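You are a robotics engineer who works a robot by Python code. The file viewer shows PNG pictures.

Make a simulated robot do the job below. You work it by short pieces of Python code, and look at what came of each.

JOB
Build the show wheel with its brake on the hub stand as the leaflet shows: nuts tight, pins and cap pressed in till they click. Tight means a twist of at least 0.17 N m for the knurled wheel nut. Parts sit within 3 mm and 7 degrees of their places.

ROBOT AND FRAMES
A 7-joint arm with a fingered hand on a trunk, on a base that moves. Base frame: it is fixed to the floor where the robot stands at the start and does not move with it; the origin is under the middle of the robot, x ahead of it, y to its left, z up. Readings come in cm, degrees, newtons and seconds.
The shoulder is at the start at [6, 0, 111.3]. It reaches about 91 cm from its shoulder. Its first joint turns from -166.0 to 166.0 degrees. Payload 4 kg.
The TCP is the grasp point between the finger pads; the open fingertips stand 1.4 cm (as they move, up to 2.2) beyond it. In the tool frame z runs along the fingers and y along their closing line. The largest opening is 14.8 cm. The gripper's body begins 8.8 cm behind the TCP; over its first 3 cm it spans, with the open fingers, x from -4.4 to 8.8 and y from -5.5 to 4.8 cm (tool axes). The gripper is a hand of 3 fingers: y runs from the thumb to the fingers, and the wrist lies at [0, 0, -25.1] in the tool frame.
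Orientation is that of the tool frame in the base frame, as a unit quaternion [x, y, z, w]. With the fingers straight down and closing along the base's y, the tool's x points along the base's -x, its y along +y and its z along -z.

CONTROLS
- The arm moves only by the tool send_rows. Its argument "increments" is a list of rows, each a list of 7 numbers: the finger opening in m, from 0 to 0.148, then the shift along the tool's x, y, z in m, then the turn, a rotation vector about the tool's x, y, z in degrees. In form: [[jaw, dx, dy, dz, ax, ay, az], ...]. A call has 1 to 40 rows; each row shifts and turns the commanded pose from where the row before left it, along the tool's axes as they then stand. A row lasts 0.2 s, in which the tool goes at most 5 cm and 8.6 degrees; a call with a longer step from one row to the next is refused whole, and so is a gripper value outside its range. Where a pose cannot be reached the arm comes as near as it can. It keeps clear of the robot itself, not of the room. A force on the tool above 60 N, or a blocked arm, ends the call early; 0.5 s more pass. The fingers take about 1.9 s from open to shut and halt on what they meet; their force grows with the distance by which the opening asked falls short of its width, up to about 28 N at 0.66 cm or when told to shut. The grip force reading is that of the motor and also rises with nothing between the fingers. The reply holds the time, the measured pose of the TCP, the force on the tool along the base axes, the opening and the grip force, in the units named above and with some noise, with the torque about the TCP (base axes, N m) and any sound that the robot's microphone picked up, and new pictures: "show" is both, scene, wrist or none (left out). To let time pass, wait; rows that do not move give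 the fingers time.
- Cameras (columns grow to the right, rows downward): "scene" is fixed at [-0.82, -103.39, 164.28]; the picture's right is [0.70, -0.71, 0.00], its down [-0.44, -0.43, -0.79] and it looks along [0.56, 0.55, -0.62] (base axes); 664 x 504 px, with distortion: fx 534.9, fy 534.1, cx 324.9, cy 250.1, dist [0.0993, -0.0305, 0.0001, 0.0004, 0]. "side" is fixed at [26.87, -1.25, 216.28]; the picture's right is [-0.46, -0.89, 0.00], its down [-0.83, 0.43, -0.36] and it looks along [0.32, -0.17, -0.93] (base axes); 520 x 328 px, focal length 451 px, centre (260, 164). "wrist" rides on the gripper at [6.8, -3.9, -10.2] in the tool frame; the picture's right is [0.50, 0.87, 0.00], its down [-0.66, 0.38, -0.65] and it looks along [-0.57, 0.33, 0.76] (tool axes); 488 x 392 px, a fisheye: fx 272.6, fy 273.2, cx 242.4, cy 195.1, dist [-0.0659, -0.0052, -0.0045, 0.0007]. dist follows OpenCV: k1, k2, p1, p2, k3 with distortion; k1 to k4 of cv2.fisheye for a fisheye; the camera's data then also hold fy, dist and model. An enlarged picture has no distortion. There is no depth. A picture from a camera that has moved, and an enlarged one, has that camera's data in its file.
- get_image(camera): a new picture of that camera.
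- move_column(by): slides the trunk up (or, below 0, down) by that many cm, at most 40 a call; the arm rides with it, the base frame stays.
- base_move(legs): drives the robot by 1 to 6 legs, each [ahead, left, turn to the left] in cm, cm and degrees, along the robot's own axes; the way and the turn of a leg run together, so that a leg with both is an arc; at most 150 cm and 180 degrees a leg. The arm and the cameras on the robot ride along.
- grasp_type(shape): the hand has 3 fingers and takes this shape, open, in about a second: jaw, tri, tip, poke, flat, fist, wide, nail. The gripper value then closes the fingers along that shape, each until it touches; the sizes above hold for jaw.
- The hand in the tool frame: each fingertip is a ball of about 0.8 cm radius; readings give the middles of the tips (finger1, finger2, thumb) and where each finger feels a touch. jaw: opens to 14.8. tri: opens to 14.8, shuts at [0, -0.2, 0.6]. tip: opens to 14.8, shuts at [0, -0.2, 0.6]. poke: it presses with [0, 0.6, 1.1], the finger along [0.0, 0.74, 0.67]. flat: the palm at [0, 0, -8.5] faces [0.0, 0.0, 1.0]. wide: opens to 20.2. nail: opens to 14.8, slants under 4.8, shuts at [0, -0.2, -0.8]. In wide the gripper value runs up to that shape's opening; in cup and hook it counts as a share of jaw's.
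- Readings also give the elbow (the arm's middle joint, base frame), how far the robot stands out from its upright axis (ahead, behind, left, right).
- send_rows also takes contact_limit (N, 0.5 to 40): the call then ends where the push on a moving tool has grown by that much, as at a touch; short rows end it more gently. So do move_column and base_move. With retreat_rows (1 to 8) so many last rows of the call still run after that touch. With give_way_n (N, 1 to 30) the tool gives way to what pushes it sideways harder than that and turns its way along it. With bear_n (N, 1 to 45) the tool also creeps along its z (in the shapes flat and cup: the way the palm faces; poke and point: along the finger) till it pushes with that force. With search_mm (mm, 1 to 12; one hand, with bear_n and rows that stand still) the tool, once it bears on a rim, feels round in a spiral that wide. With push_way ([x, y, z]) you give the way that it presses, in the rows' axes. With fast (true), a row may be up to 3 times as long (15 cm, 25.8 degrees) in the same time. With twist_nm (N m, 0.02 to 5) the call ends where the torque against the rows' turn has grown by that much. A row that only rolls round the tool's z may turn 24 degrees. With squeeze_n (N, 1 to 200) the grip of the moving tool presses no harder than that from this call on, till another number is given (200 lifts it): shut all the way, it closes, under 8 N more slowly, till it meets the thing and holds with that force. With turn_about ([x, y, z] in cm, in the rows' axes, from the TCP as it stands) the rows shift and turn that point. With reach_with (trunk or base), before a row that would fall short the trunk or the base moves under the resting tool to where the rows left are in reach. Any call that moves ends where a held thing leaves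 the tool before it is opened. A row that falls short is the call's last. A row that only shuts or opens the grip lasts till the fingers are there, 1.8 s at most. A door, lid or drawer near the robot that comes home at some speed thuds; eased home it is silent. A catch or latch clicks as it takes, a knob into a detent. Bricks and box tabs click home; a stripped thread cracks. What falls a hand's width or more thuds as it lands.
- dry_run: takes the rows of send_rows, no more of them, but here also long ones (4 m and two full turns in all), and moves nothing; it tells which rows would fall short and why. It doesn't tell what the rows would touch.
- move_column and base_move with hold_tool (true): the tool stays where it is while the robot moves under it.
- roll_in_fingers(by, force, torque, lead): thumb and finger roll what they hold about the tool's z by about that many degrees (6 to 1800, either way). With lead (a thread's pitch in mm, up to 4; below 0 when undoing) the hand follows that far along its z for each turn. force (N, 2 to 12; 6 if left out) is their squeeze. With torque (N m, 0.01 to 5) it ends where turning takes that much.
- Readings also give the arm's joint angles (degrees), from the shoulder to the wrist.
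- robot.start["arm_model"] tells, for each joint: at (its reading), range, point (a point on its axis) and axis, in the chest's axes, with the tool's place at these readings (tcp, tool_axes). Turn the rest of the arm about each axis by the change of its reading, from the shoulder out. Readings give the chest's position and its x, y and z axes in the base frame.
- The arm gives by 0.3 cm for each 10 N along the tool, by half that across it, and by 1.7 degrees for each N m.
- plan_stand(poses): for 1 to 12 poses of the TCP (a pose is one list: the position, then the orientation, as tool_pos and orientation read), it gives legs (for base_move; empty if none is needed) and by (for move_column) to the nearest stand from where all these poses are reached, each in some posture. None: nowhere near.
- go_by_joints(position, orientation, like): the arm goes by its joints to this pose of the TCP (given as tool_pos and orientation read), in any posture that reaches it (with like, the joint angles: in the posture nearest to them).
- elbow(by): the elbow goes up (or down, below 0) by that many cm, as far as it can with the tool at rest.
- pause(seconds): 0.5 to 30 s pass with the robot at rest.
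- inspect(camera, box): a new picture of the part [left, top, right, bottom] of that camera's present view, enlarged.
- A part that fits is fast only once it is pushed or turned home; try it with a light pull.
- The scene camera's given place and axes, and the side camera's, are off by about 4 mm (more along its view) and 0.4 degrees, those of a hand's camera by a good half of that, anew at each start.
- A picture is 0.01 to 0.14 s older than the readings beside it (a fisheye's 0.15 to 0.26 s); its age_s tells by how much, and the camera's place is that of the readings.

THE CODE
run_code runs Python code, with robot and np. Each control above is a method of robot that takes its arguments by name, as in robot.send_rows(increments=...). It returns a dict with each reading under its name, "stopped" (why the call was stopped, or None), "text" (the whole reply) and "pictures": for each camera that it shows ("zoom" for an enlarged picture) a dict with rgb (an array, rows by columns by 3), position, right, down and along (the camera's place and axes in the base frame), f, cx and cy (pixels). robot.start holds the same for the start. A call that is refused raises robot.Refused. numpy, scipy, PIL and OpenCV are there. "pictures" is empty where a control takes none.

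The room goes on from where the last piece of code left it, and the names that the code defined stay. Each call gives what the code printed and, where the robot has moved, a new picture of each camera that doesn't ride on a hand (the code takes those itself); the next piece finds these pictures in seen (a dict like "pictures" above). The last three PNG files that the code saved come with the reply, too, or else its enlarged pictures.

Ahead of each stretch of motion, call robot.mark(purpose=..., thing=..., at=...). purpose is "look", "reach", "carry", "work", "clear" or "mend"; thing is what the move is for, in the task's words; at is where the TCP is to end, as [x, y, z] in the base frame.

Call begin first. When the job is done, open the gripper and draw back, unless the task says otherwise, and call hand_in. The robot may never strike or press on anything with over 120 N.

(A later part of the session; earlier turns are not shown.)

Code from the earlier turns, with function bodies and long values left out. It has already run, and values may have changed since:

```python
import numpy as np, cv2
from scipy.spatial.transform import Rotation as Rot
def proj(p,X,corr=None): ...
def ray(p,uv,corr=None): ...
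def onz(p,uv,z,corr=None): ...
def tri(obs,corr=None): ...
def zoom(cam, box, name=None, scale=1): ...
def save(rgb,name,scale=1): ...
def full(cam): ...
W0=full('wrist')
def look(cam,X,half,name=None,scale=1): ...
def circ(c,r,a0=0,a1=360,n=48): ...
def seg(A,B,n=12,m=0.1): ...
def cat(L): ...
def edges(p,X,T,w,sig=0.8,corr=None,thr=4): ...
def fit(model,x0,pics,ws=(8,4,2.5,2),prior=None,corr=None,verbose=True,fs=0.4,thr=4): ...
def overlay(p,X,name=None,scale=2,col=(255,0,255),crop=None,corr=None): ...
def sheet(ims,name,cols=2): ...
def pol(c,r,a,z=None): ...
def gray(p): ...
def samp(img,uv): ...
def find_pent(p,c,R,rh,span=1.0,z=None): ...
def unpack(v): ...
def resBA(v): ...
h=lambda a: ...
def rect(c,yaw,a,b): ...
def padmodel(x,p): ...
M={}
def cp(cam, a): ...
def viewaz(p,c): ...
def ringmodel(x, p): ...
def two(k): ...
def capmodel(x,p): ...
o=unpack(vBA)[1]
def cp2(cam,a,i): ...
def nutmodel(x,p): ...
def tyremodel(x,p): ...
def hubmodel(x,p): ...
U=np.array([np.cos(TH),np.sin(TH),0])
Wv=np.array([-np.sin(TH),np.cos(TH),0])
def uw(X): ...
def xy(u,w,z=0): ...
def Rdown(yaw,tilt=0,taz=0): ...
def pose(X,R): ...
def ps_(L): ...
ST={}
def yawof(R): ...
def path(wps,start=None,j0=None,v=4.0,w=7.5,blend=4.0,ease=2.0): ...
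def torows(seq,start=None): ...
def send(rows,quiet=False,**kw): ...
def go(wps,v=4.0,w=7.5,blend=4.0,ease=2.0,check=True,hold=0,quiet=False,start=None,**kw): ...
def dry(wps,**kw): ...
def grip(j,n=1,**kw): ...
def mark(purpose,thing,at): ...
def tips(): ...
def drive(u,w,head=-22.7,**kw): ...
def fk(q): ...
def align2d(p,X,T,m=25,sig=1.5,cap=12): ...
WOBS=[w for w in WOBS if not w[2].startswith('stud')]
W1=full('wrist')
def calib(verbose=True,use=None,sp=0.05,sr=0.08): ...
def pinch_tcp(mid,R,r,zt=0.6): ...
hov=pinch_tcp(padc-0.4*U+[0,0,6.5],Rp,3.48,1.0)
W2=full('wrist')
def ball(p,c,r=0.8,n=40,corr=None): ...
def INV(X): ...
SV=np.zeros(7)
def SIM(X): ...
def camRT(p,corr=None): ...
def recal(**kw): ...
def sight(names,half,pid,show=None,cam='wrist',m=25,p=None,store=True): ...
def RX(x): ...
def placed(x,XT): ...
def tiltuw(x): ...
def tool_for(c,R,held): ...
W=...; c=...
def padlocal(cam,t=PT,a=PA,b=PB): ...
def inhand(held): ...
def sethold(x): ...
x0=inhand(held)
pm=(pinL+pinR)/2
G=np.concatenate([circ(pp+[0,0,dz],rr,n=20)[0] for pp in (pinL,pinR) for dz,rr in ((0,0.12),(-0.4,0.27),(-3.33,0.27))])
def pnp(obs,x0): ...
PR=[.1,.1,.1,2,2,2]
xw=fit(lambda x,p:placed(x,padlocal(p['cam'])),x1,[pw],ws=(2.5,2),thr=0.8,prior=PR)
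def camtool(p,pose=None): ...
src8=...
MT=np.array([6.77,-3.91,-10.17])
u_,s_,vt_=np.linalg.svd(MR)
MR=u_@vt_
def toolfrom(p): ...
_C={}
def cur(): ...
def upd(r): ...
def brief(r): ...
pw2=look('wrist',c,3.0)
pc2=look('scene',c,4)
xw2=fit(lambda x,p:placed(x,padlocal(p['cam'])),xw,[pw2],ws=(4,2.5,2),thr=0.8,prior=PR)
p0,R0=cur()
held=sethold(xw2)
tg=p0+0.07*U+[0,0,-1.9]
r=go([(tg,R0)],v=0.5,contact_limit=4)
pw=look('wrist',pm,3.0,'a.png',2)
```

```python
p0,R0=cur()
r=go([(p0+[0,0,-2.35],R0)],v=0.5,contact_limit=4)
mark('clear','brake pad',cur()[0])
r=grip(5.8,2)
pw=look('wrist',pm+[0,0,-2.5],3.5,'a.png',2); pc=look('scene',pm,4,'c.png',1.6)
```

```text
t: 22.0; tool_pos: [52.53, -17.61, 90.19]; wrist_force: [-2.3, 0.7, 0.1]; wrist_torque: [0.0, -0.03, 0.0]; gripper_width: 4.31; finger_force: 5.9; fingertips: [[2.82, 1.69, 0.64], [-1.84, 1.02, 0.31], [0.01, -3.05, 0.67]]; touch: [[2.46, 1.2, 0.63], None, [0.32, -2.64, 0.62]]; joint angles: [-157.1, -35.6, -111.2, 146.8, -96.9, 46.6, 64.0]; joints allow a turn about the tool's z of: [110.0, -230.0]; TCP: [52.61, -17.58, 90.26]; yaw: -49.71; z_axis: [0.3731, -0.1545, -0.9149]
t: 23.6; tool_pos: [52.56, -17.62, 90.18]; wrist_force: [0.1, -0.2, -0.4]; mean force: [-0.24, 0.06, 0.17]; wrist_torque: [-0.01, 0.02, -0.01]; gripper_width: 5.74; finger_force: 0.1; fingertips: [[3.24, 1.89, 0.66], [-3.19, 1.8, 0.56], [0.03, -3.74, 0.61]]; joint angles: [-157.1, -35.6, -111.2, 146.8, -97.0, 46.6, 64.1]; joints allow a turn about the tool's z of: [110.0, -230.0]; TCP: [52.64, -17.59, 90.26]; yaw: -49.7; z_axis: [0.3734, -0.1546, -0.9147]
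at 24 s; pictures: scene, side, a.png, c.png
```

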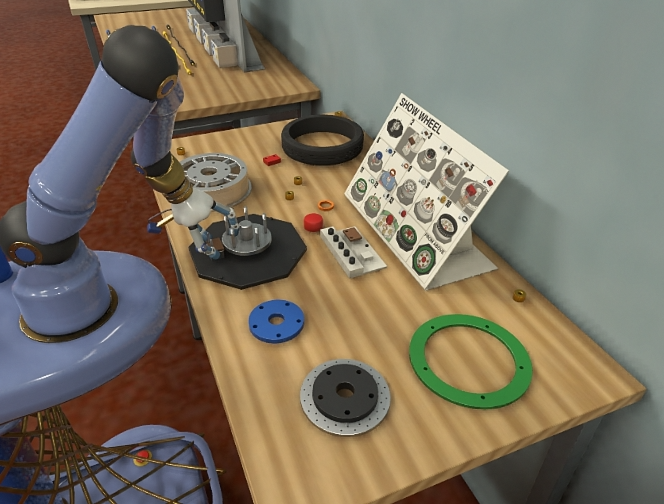

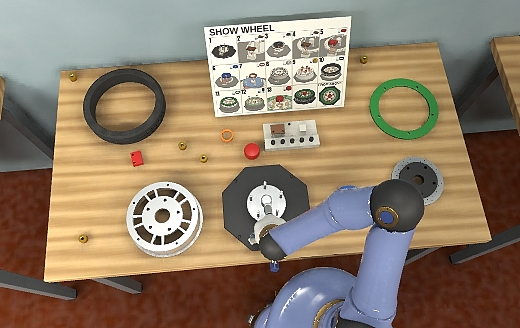

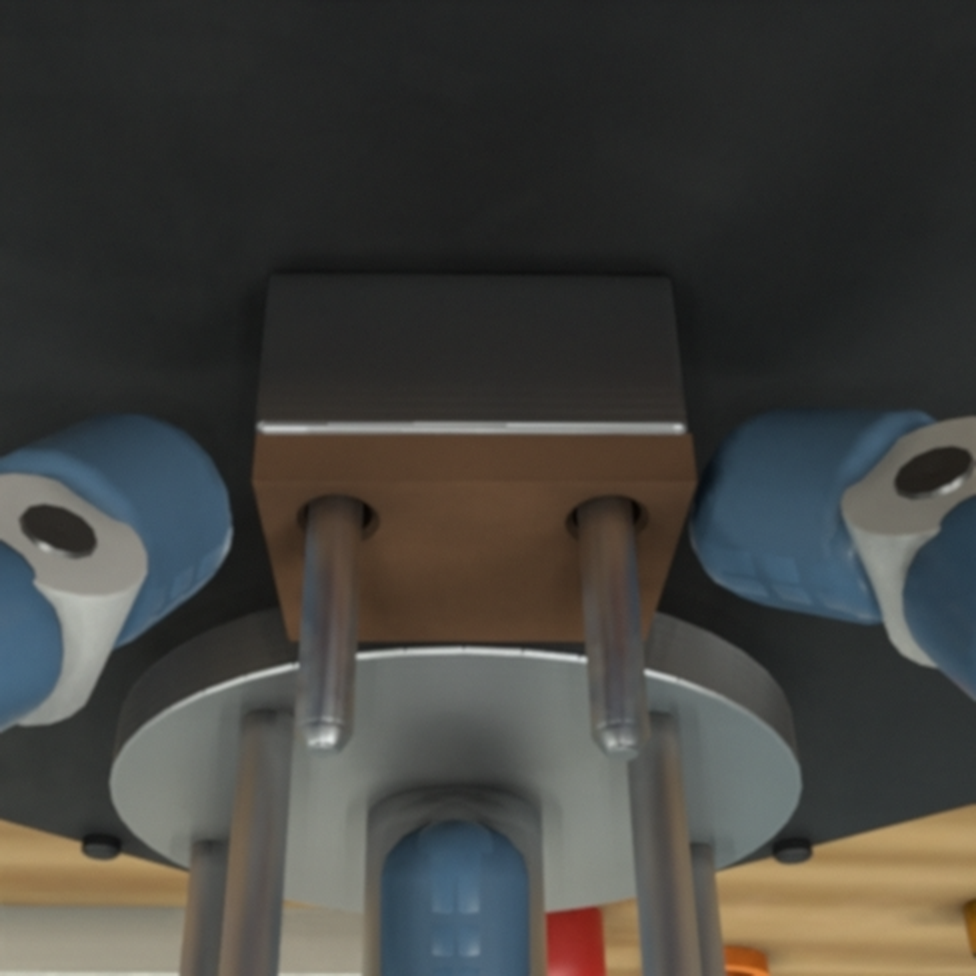

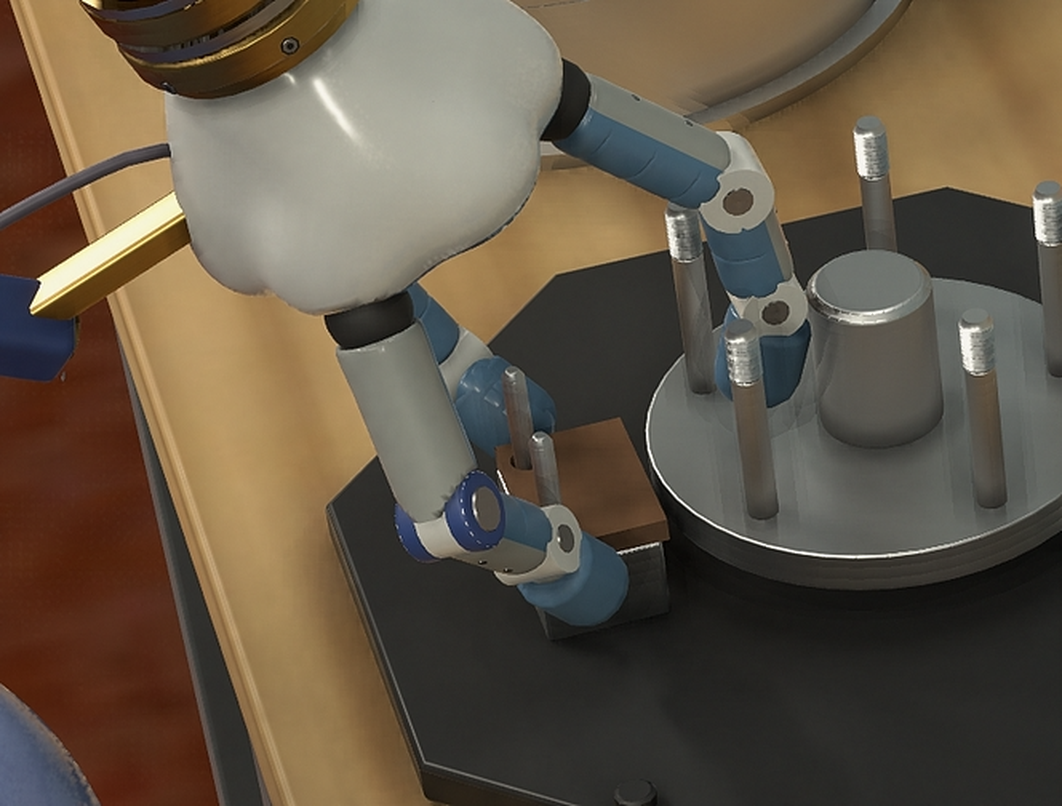

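```python
p0,R0=cur()
dc=SIM([*M['hat'][:2],86.93]); dph=o['disc'][2]+SV[5]; HY=M['hub'][4]+SV[5]; HC=SIM([*M['hub'][:2],88.93]); print(dc,dph,HY,HC)
yp=-52.6+(dph-HY); Rg=Rdown(yp)
hov=dc+[0,0,3.5]
wps=[(p0+[0,0,5],R0,5.8),(p0+[0,0,10]+2*U-6*Wv,Rdown(-48,18,-22.7),7),(hov+[0,0,5],Rg,13.2),(hov,Rg,13.2)]
d=dry(wps)
if 'every row' in d['text']:
    mark('reach','brake disc',hov); r=go(wps,hold=1)
    W=full('wrist'); save(W['rgb'],'b.png',2)
    ims=[sight([f'disc{i}' for i in range(5)],7.5,5,show=1.5,m=20), sight([f'green{i}' for i in range(5)],9,5,show=1.5,m=20)]
    sheet(ims,'a.png'); recal()
```

```text
[ 44.482 -64.893  87.185] 10.795779048111008 -22.577760139343486 [ 58.859 -20.158  89.153]
18 every row is in reach
fingertips at the last pose, as now bent (base frame): [[41.8, -62.0, 89.8], [47.7, -64.2, 89.8], [42.9, -68.4, 89.8]]
t: 27.5; tool_pos: [44.25, -65.02, 90.36]; wrist_force: [0.4, -0.2, -0.2]; wrist_torque: [-0.01, 0.02, 0.0]; gripper_width: 13.04; finger_force: 0.1; fingertips: [[6.38, 3.71, 0.58], [-6.4, 3.74, 0.66], [-0.08, -7.38, 0.65]]; joint angles: [-99.8, -69.8, -104.3, 91.5, -69.3, 75.9, -86.9]; joints allow a turn about the tool's z of: [280.0, -80.0]; TCP: [44.32, -65.05, 90.37]; yaw: -19.65; z_axis: [0.003, 0.002, -1.0]
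disc0 [-1.021  0.756] r0.424 e0.03  | disc1 [-0.995  0.727] r0.431 e0.05  | disc2 [-0.959  0.751] r0.446 e0.29  | disc3 [-0.971  0.79 ] r0.447 e0.06  | disc4 [-1.011  0.789] r0.434 e0.02 
green0 [-0.079 -0.091] r0.362 e0.11  | green1 [-0.103 -0.109] r0.332 e0.06  | green2 [-0.071 -0.08 ] r0.333 e0.01  | green3 [ 0.013 -0.072] r0.365 e0.67 BAD | green4 [ 0.013 -0.072] r0.365 e1.65 BAD
sim [ 0.114 -0.303  0.562 -0.003  0.136  0.049 -0.67 ] sd [0.115 0.143 0.214 0.066 0.056 0.072 0.133]
wrist [-0.486  0.265 -0.27   0.024 -0.285  0.169] sd [0.128 0.167 0.17  0.076 0.074 0.085]
rms 3.11
pose dev [[ 0.042 -0.007 -0.042 -0.066 -0.043  0.052]
 [ 0.071 -0.05  -0.016 -0.08  -0.025  0.103]
 [ 0.038 -0.046 -0.053  0.056  0.004 -0.018]
 [-0.028  0.003 -0.048  0.003 -0.014 -0.002]
 [-0.025  0.006  0.04  -0.011 -0.148  0.004]
 [-1.033  0.516  0.567  0.108  1.274 -0.137]]
at 28 s; pictures: scene, side, b.png, a.png
```

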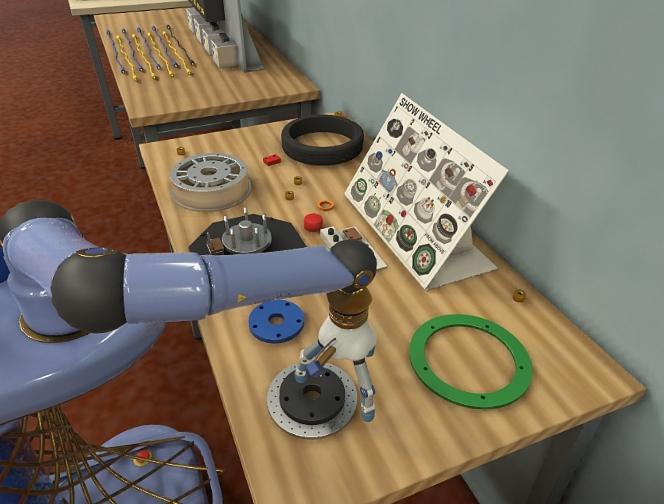

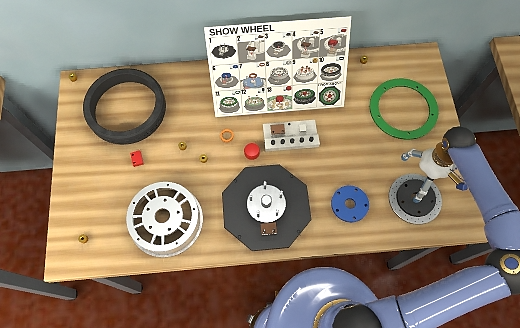

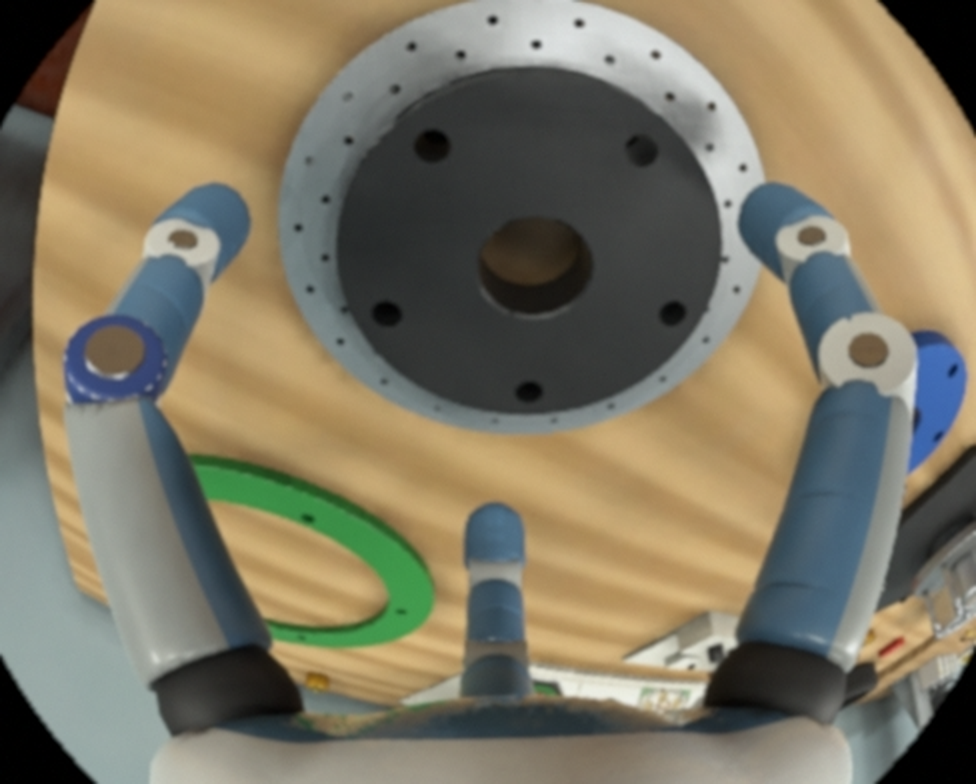

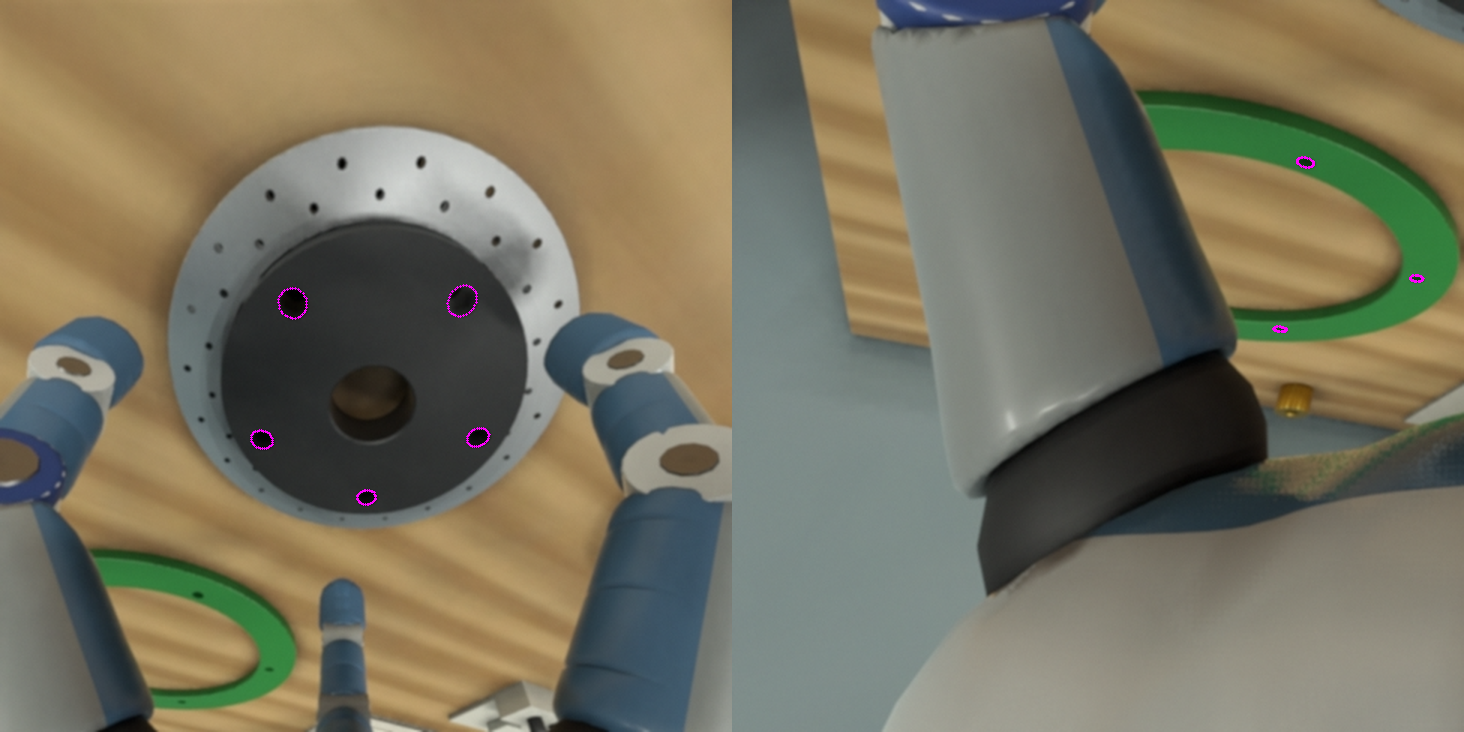

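```python
WOBS=[w for w in WOBS if not (w[0]==5 and w[2].startswith('disc'))]
recal()
W=full('wrist'); save(W['rgb'],'b.png',2); print(W['position'],W['age_s'])
pc=look('scene',dc-4*U,10); pd=look('side',dc-4*U,10); sheet([pc['rgb'],pd['rgb']],'a.png')
```

```text
sim [ 0.246 -0.107  0.2   -0.006  0.069  0.071 -0.269] sd [0.102 0.124 0.175 0.06  0.051 0.067 0.11 ]
wrist [-0.28  -0.021 -0.141 -0.107 -0.327  0.182] sd [0.11  0.136 0.144 0.068 0.069 0.08 ]
rms 0.27
pose dev [[-0.001  0.032  0.009 -0.015 -0.027 -0.01 ]
 [-0.039 -0.042 -0.013 -0.016 -0.022  0.068]
 [ 0.024 -0.017  0.013  0.015  0.061 -0.021]
 [-0.03   0.039 -0.014 -0.018 -0.015 -0.003]
 [-0.002 -0.041 -0.001  0.04  -0.075  0.004]
 [ 0.032  0.026  0.001 -0.016  0.048 -0.015]]
[ 36.6  -66.48 100.51] 0.233
at 28 s; pictures: b.png, a.png
```

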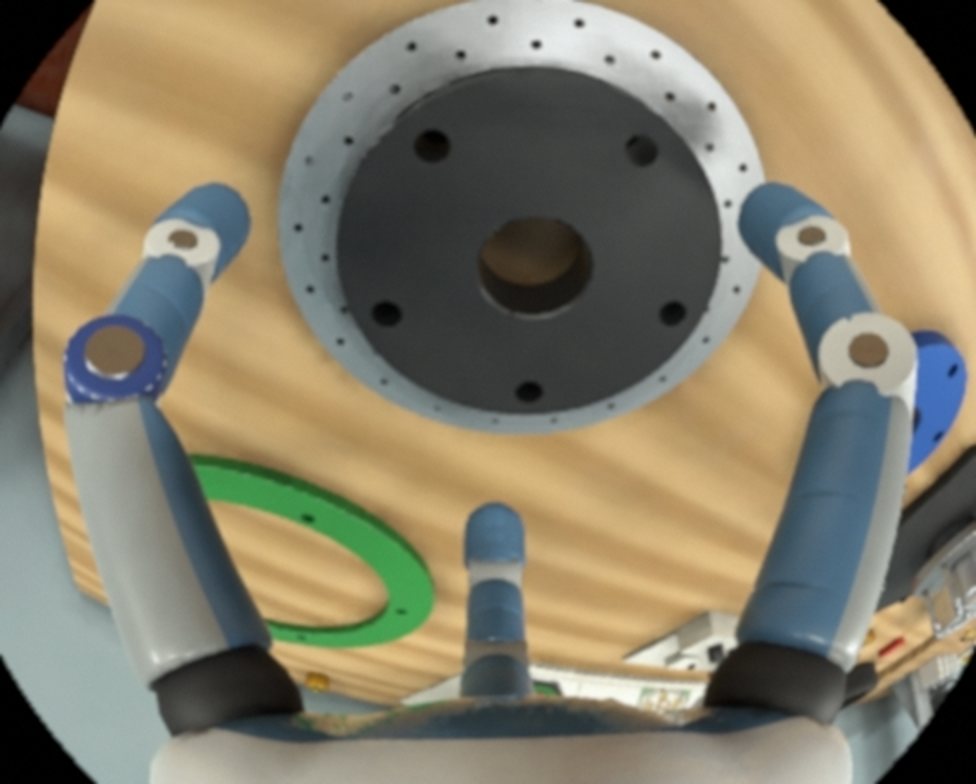

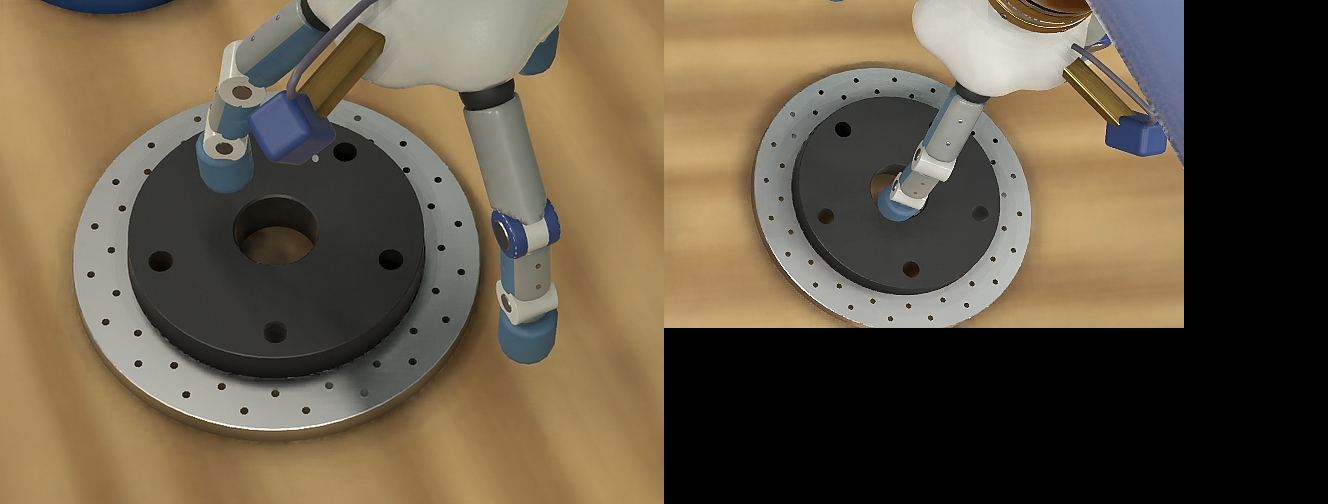

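```python
r=upd(robot.pause(seconds=1.0)); brief(r)
W=full('wrist'); save(W['rgb'],'b.png',2)
pc=look('scene',dc-5*U,10); pd=look('side',dc-5*U,10)
def pentmodel(x,R=4.6,rh=0.455,extra=()):
    L=[circ(pol([0,0,0],R,72*i),rh,n=20) for i in range(5)]+[circ([0,0,dz],r_,n=n_) for r_,dz,n_ in extra]
    return placed(x,cat(L))
c0=onz(pc,(276,230),dc[2]); print(c0)
b=find_pent(pc,c0,[4.6],0.47,1.0); print(b)
xd=fit(lambda x,p:pentmodel([*x,0,0],extra=[(7.88,-1.22,60)]),[*b[1],b[3]],[pc,pd],ws=(4,3,2),prior=[1,1,.1,5],thr=2)
sheet([overlay(p,pentmodel([*xd,0,0],extra=[(7.88,-1.22,60)])[0],scale=1.4) for p in (pc,pd)],'a.png')
```

```text
t: 28.6; tool_pos: [44.27, -65.03, 90.39]; wrist_force: [-0.3, -0.1, -0.2]; mean force: [-0.28, -0.18, -0.1]; wrist_torque: [0.0, 0.0, 0.0]; gripper_width: 13.04; finger_force: 0.0; fingertips: [[6.38, 3.71, 0.58], [-6.4, 3.74, 0.66], [-0.08, -7.38, 0.65]]; joint angles: [-99.7, -69.8, -104.3, 91.6, -69.4, 75.9, -86.8]; TCP: [44.33, -65.07, 90.39]; yaw: -19.68; z_axis: [0.0034, 0.0012, -1.0]
[ 39.097 -60.694  87.185]
(np.float64(0.08925234515135219), array([ 38.297, -61.594,  87.185]), 4.6, np.float64(34.5))
[ 38.347 -61.619  87.183  35.347] [('scene', 63, 160, 0.42), ('side', 84, 160, 0.79)]
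at 29 s; pictures: scene, side, b.png, a.png
```

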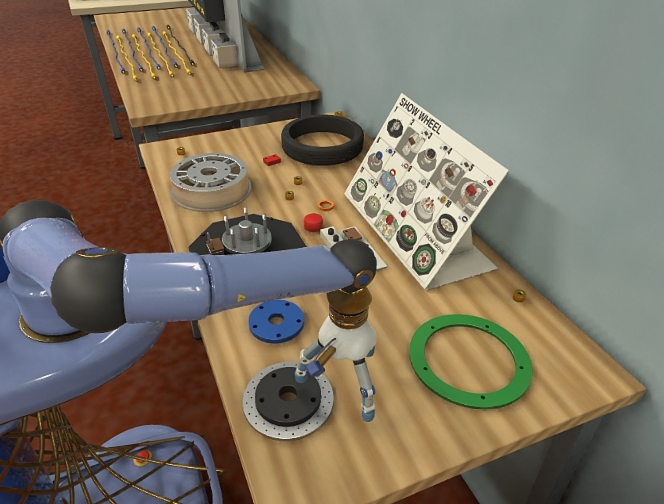

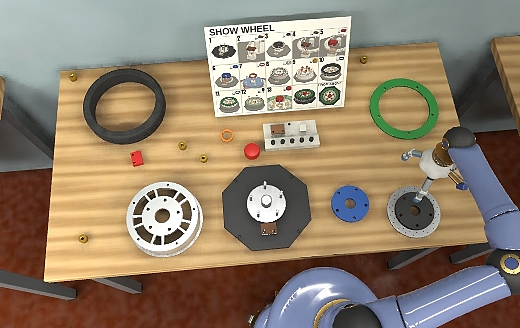

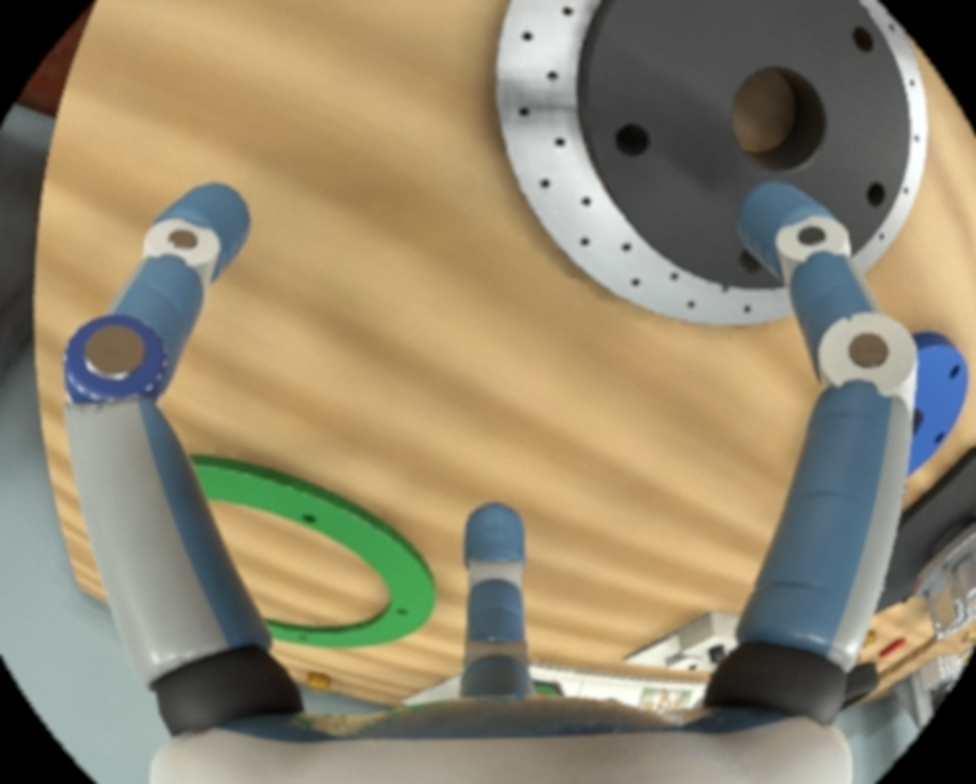

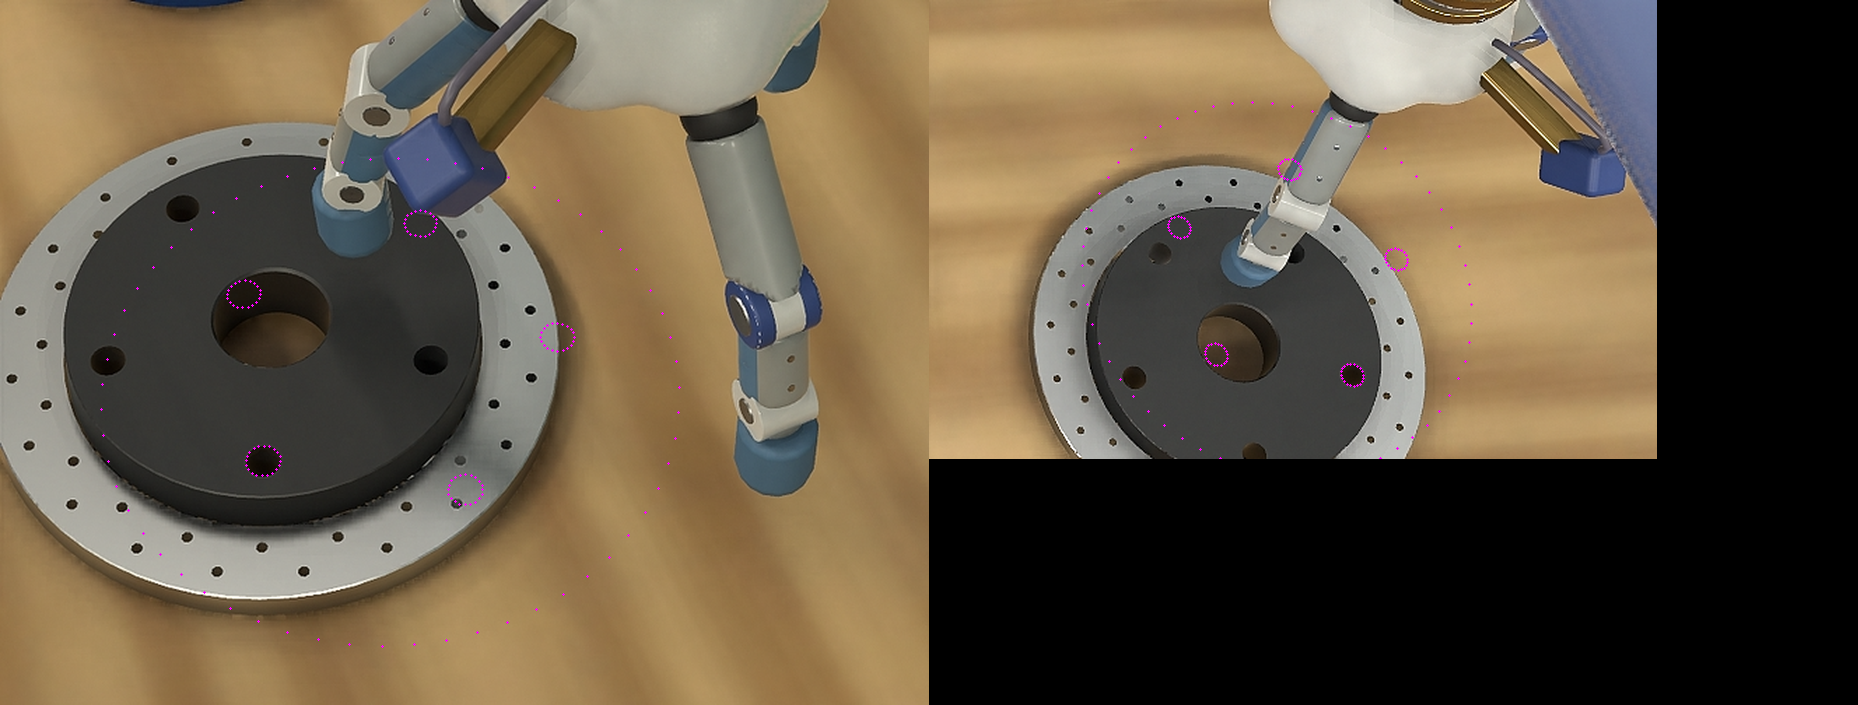

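```python
c0=onz(pc,(271/1.4,317/1.4),dc[2]); print(c0,uw(c0))
pc=look('scene',c0,9); pd=look('side',c0,9); pw=look('wrist',c0,6)
EX=[(7.88,-1.22,60)]
xs=[]
for L in ([pc],[pd],[pw],[pc,pd]):
    xs.append(fit(lambda x,p:pentmodel([*x,0,0],extra=EX),[*c0,10.8],L,ws=(4,3,2),prior=[1,1,.01 if len(L)==1 else .2,5],thr=2))
xd=xs[-1]
sheet([overlay(p,pentmodel([*xd,0,0],extra=EX)[0],scale=1.2) for p in (pc,pd,pw)],'a.png',3)
```

```text
[ 36.988 -58.325  87.185] [ 56.631 -39.534]
[ 37.012 -58.318  87.149   8.811] [('scene', 147, 160, 0.27)]
[ 37.009 -58.315  87.178   8.806] [('side', 152, 160, 0.22)]
[ 37.089 -58.359  87.115   8.889] [('wrist', 155, 160, 0.19)]
[ 37.009 -58.323  87.155   8.808] [('scene', 147, 160, 0.29), ('side', 152, 160, 0.22)]
at 29 s; pictures: none, as the robot has not moved
```

```python
dc=np.array([37.06,-58.345,87.15]); dph=8.85
HY=M['hub'][4]+SV[5]; HC=SIM([*M['hub'][:2],88.93])
Rg=Rdown(-52.6+(dph-HY)); tg=np.array([dc[0],dc[1],87.45])
mark('reach','brake disc',tg)
r=go([(tg+[0,0,3.2],Rg),(tg+[0,0,0.6],Rg)],v=3,blend=1.5)
pw=look('wrist',dc,7)
xw=fit(lambda x,p:pentmodel([*x,0,0]),[*dc,dph],[pw],ws=(5,3,2),prior=[1,1,1,5],thr=1.5)
W=full('wrist'); save(W['rgb'],'b.png',2); overlay(pw,pentmodel([*xw,0,0])[0],'a.png',2)
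```

```text
t: 30.4; tool_pos: [36.87, -58.29, 88.07]; wrist_force: [0.6, 0.5, 0.1]; wrist_torque: [-0.01, 0.0, -0.01]; gripper_width: 13.04; finger_force: 0.1; fingertips: [[6.38, 3.71, 0.58], [-6.4, 3.74, 0.66], [-0.08, -7.38, 0.65]]; joint angles: [-85.9, -65.7, -104.1, 114.7, -72.3, 68.4, -77.7]; joints allow a turn about the tool's z of: [270.0, -90.0]; TCP: [36.98, -58.22, 88.17]; yaw: -21.03; z_axis: [-0.0072, 0.0025, -1.0]
[ 37.093 -58.355  86.944   8.729] [('wrist', 100, 100, 0.25)]
at 30 s; pictures: scene, side, b.png, a.png
```

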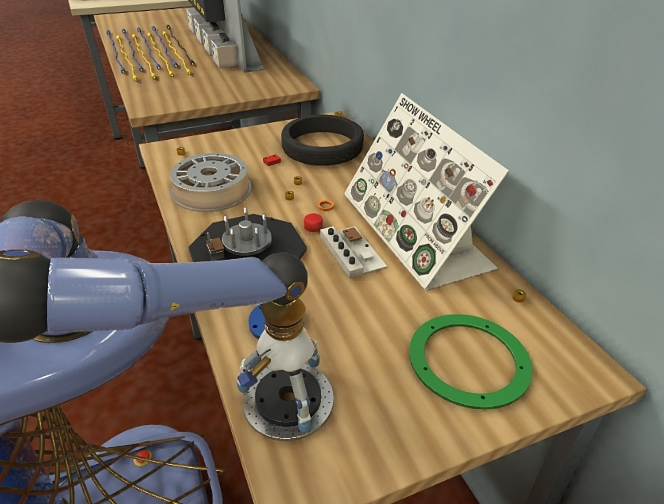

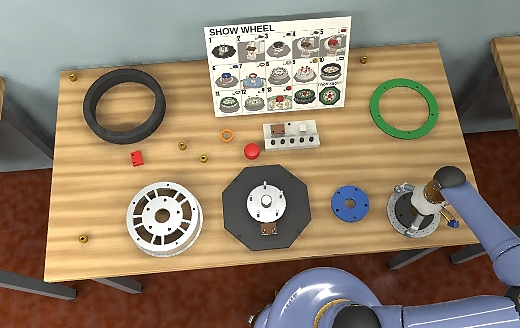

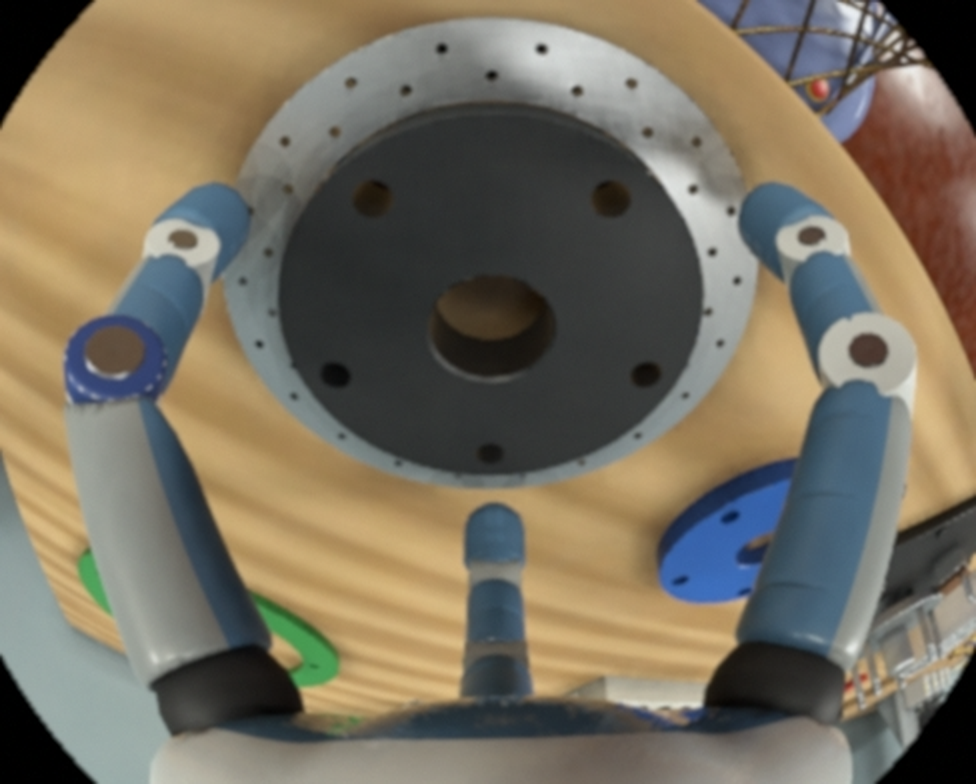

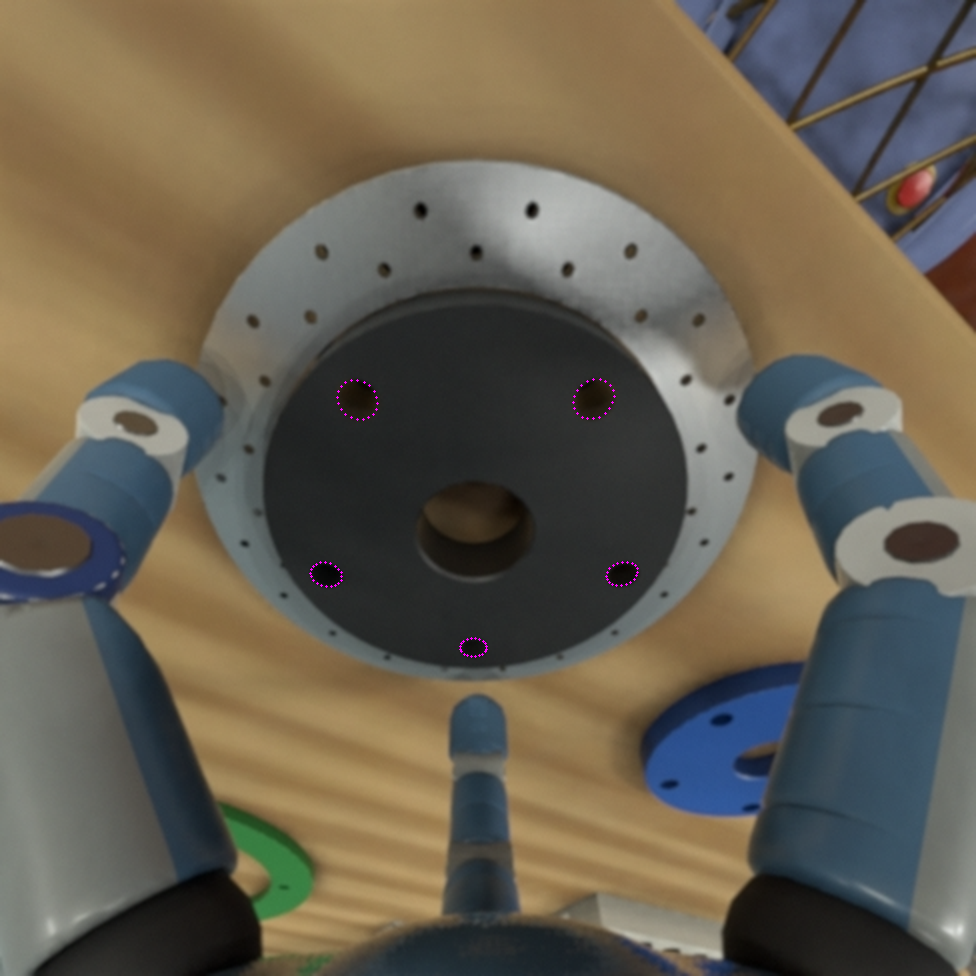

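```python
tg=np.array([37.07,-58.35,87.42])
r=go([(tg,Rg)],v=0.5,contact_limit=3)
r=grip(10.2,3,squeeze_n=22)
W=full('wrist'); save(W['rgb'],'b.png',2); pc=look('scene',dc,8,'a.png',1.5)
```

```text
t: 31.6; tool_pos: [37.1, -58.39, 87.24]; wrist_force: [-0.4, -0.2, -0.3]; wrist_torque: [-0.01, -0.01, -0.02]; gripper_width: 13.04; finger_force: 0.0; fingertips: [[6.38, 3.71, 0.58], [-6.4, 3.74, 0.66], [-0.08, -7.38, 0.65]]; joint angles: [-85.9, -66.7, -105.0, 114.5, -73.3, 67.3, -77.9]; joints allow a turn about the tool's z of: [270.0, -90.0]; TCP: [36.98, -58.5, 87.31]; yaw: -20.97; z_axis: [0.0039, 0.0032, -1.0]
t: 33.1; tool_pos: [37.13, -58.34, 87.25]; wrist_force: [1.1, 2.3, -0.1]; mean force: [0.21, 1.15, -0.29]; wrist_torque: [-0.02, 0.01, 0.0]; gripper_width: 10.81; finger_force: 22.1; fingertips: [[5.44, 3.09, 0.58], [-5.21, 2.97, 0.63], [-0.06, -6.15, 0.7]]; touch: [[4.96, 2.97, 0.56], [-4.73, 2.82, 0.53], [0.04, -5.72, 0.55]]; joint angles: [-85.9, -66.6, -105.0, 114.6, -73.3, 67.3, -77.7]; joints allow a turn about the tool's z of: [270.0, -90.0]; TCP: [36.99, -58.27, 87.19]; yaw: -21.0; z_axis: [0.0053, 0.0038, -1.0]
at 33 s; pictures: scene, side, b.png, a.png
```

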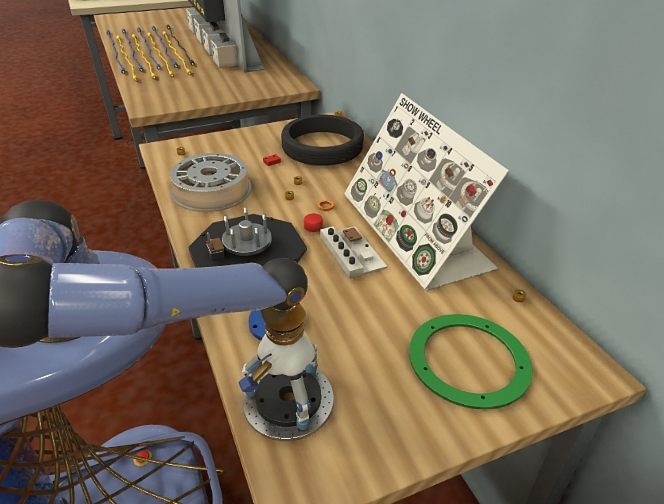

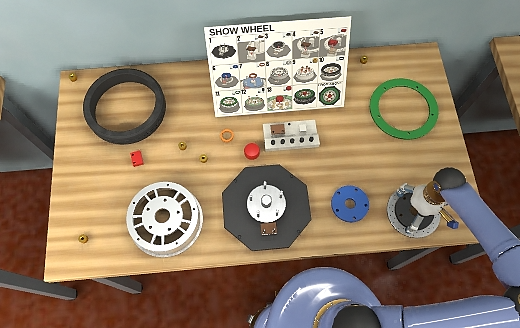

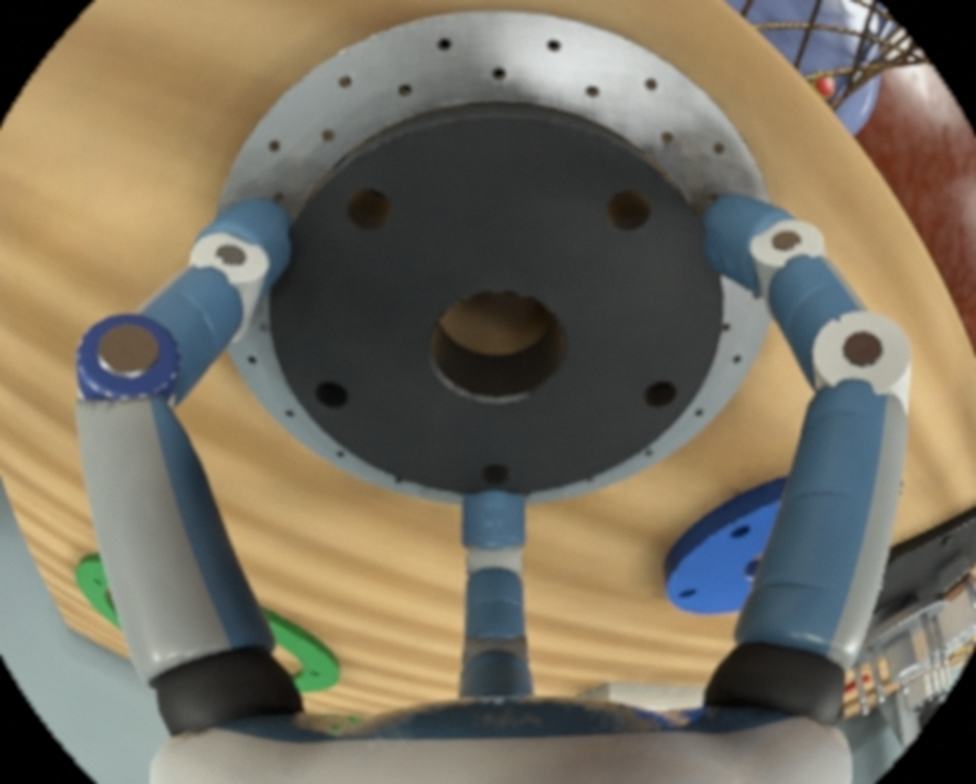

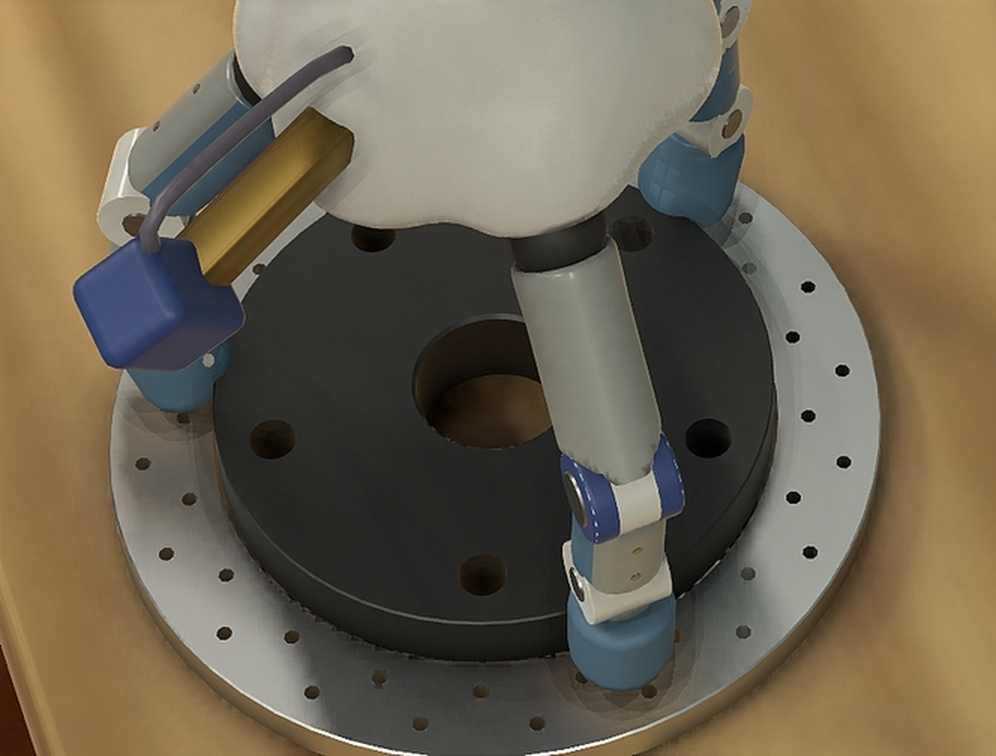

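```python
pw=look('wrist',dc,7)
xw=fit(lambda x,p:pentmodel([*x,0,0]),[*dc,dph],[pw],ws=(5,3,2),prior=[1,1,1,5],thr=1.5)
held=sethold([*xw,0,0]); print(held[0])
STUD=SIM(M['hub'][:3])[2]
tg,Rt=tool_for([HC[0],HC[1],STUD+1.9+1.0],Rot.from_euler('z',HY,degrees=True),held); print(tg,STUD)
p0,R0=cur()
wps=[(p0+[0,0,9],R0),(tg+[0,0,2.5]-10*Wv,Rt),(tg,Rt)]
d=dry(wps,v=3.5)
if 'every row' in d['text']:
    mark('carry','brake disc',tg); r=go(wps,v=3.5,hold=3)
    W=full('wrist'); save(W['rgb'],'b.png',2)
    x0=inhand(held)
    pw=look('wrist',x0[:3],7); pc=look('scene',x0[:3]-[0,0,3],8); pd=look('side',x0[:3]-[0,0,3],8)
    xw=fit(lambda x,p:pentmodel(x),x0,[pw],ws=(5,3,2),prior=[1,1,1,5,5,5],thr=1.5); print(x0)
    xs=fit(lambda x,p:pentmodel(x,extra=EX),xw,[pc,pd],ws=(4,3,2),prior=[1,1,1,5,5,5],thr=1.5); print(HC,HY)
    sheet([overlay(p,pentmodel(xs,extra=EX)[0],scale=1.4) for p in (pc,pd)],'a.png')
```

```text
[ 36.926 -58.3    87.01    8.75 ] [('wrist', 100, 100, 0.27)]
[ 0.053 -0.057  0.175]
[ 58.961 -20.147  97.645] 94.56912437646658
18 every row is in reach
fingertips at the last pose, as now bent (base frame): [[58.2, -14.0, 97.0], [64.6, -22.5, 97.1], [54.1, -24.0, 96.9]]
t: 37.4; tool_pos: [59.14, -20.28, 97.66]; wrist_force: [-0.4, -0.5, -6.4]; mean force: [0.01, 0.08, -6.61]; wrist_torque: [0.0, 0.01, -0.03]; gripper_width: 10.72; finger_force: 21.9; fingertips: [[5.45, 2.91, 0.73], [-5.29, 2.87, 0.63], [0.09, -6.34, 0.68]]; touch: [[5.01, 2.72, 0.71], [-4.83, 2.54, 0.58], [-0.02, -5.78, 0.53]]; joint angles: [-147.8, -42.6, -104.8, 114.2, -48.0, 62.5, 4.7]; joints allow a turn about the tool's z of: [180.0, -190.0]; TCP: [59.03, -20.3, 97.61]; yaw: -52.46; z_axis: [0.0042, -0.0036, -1.0]
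[ 58.892 -20.387  97.366 -22.589  -0.049   0.098] [('wrist', 100, 100, 0.22)]
[ 58.952 -20.295  97.436 -22.713  -0.234   0.128]
[ 58.901 -20.271  97.416 -22.591  -0.219   0.044] [('scene', 153, 160, 0.22), ('side', 133, 160, 0.35)]
[ 58.885 -20.14   89.131] -22.590546493516015
at 37 s; pictures: scene, side, b.png, a.png
```

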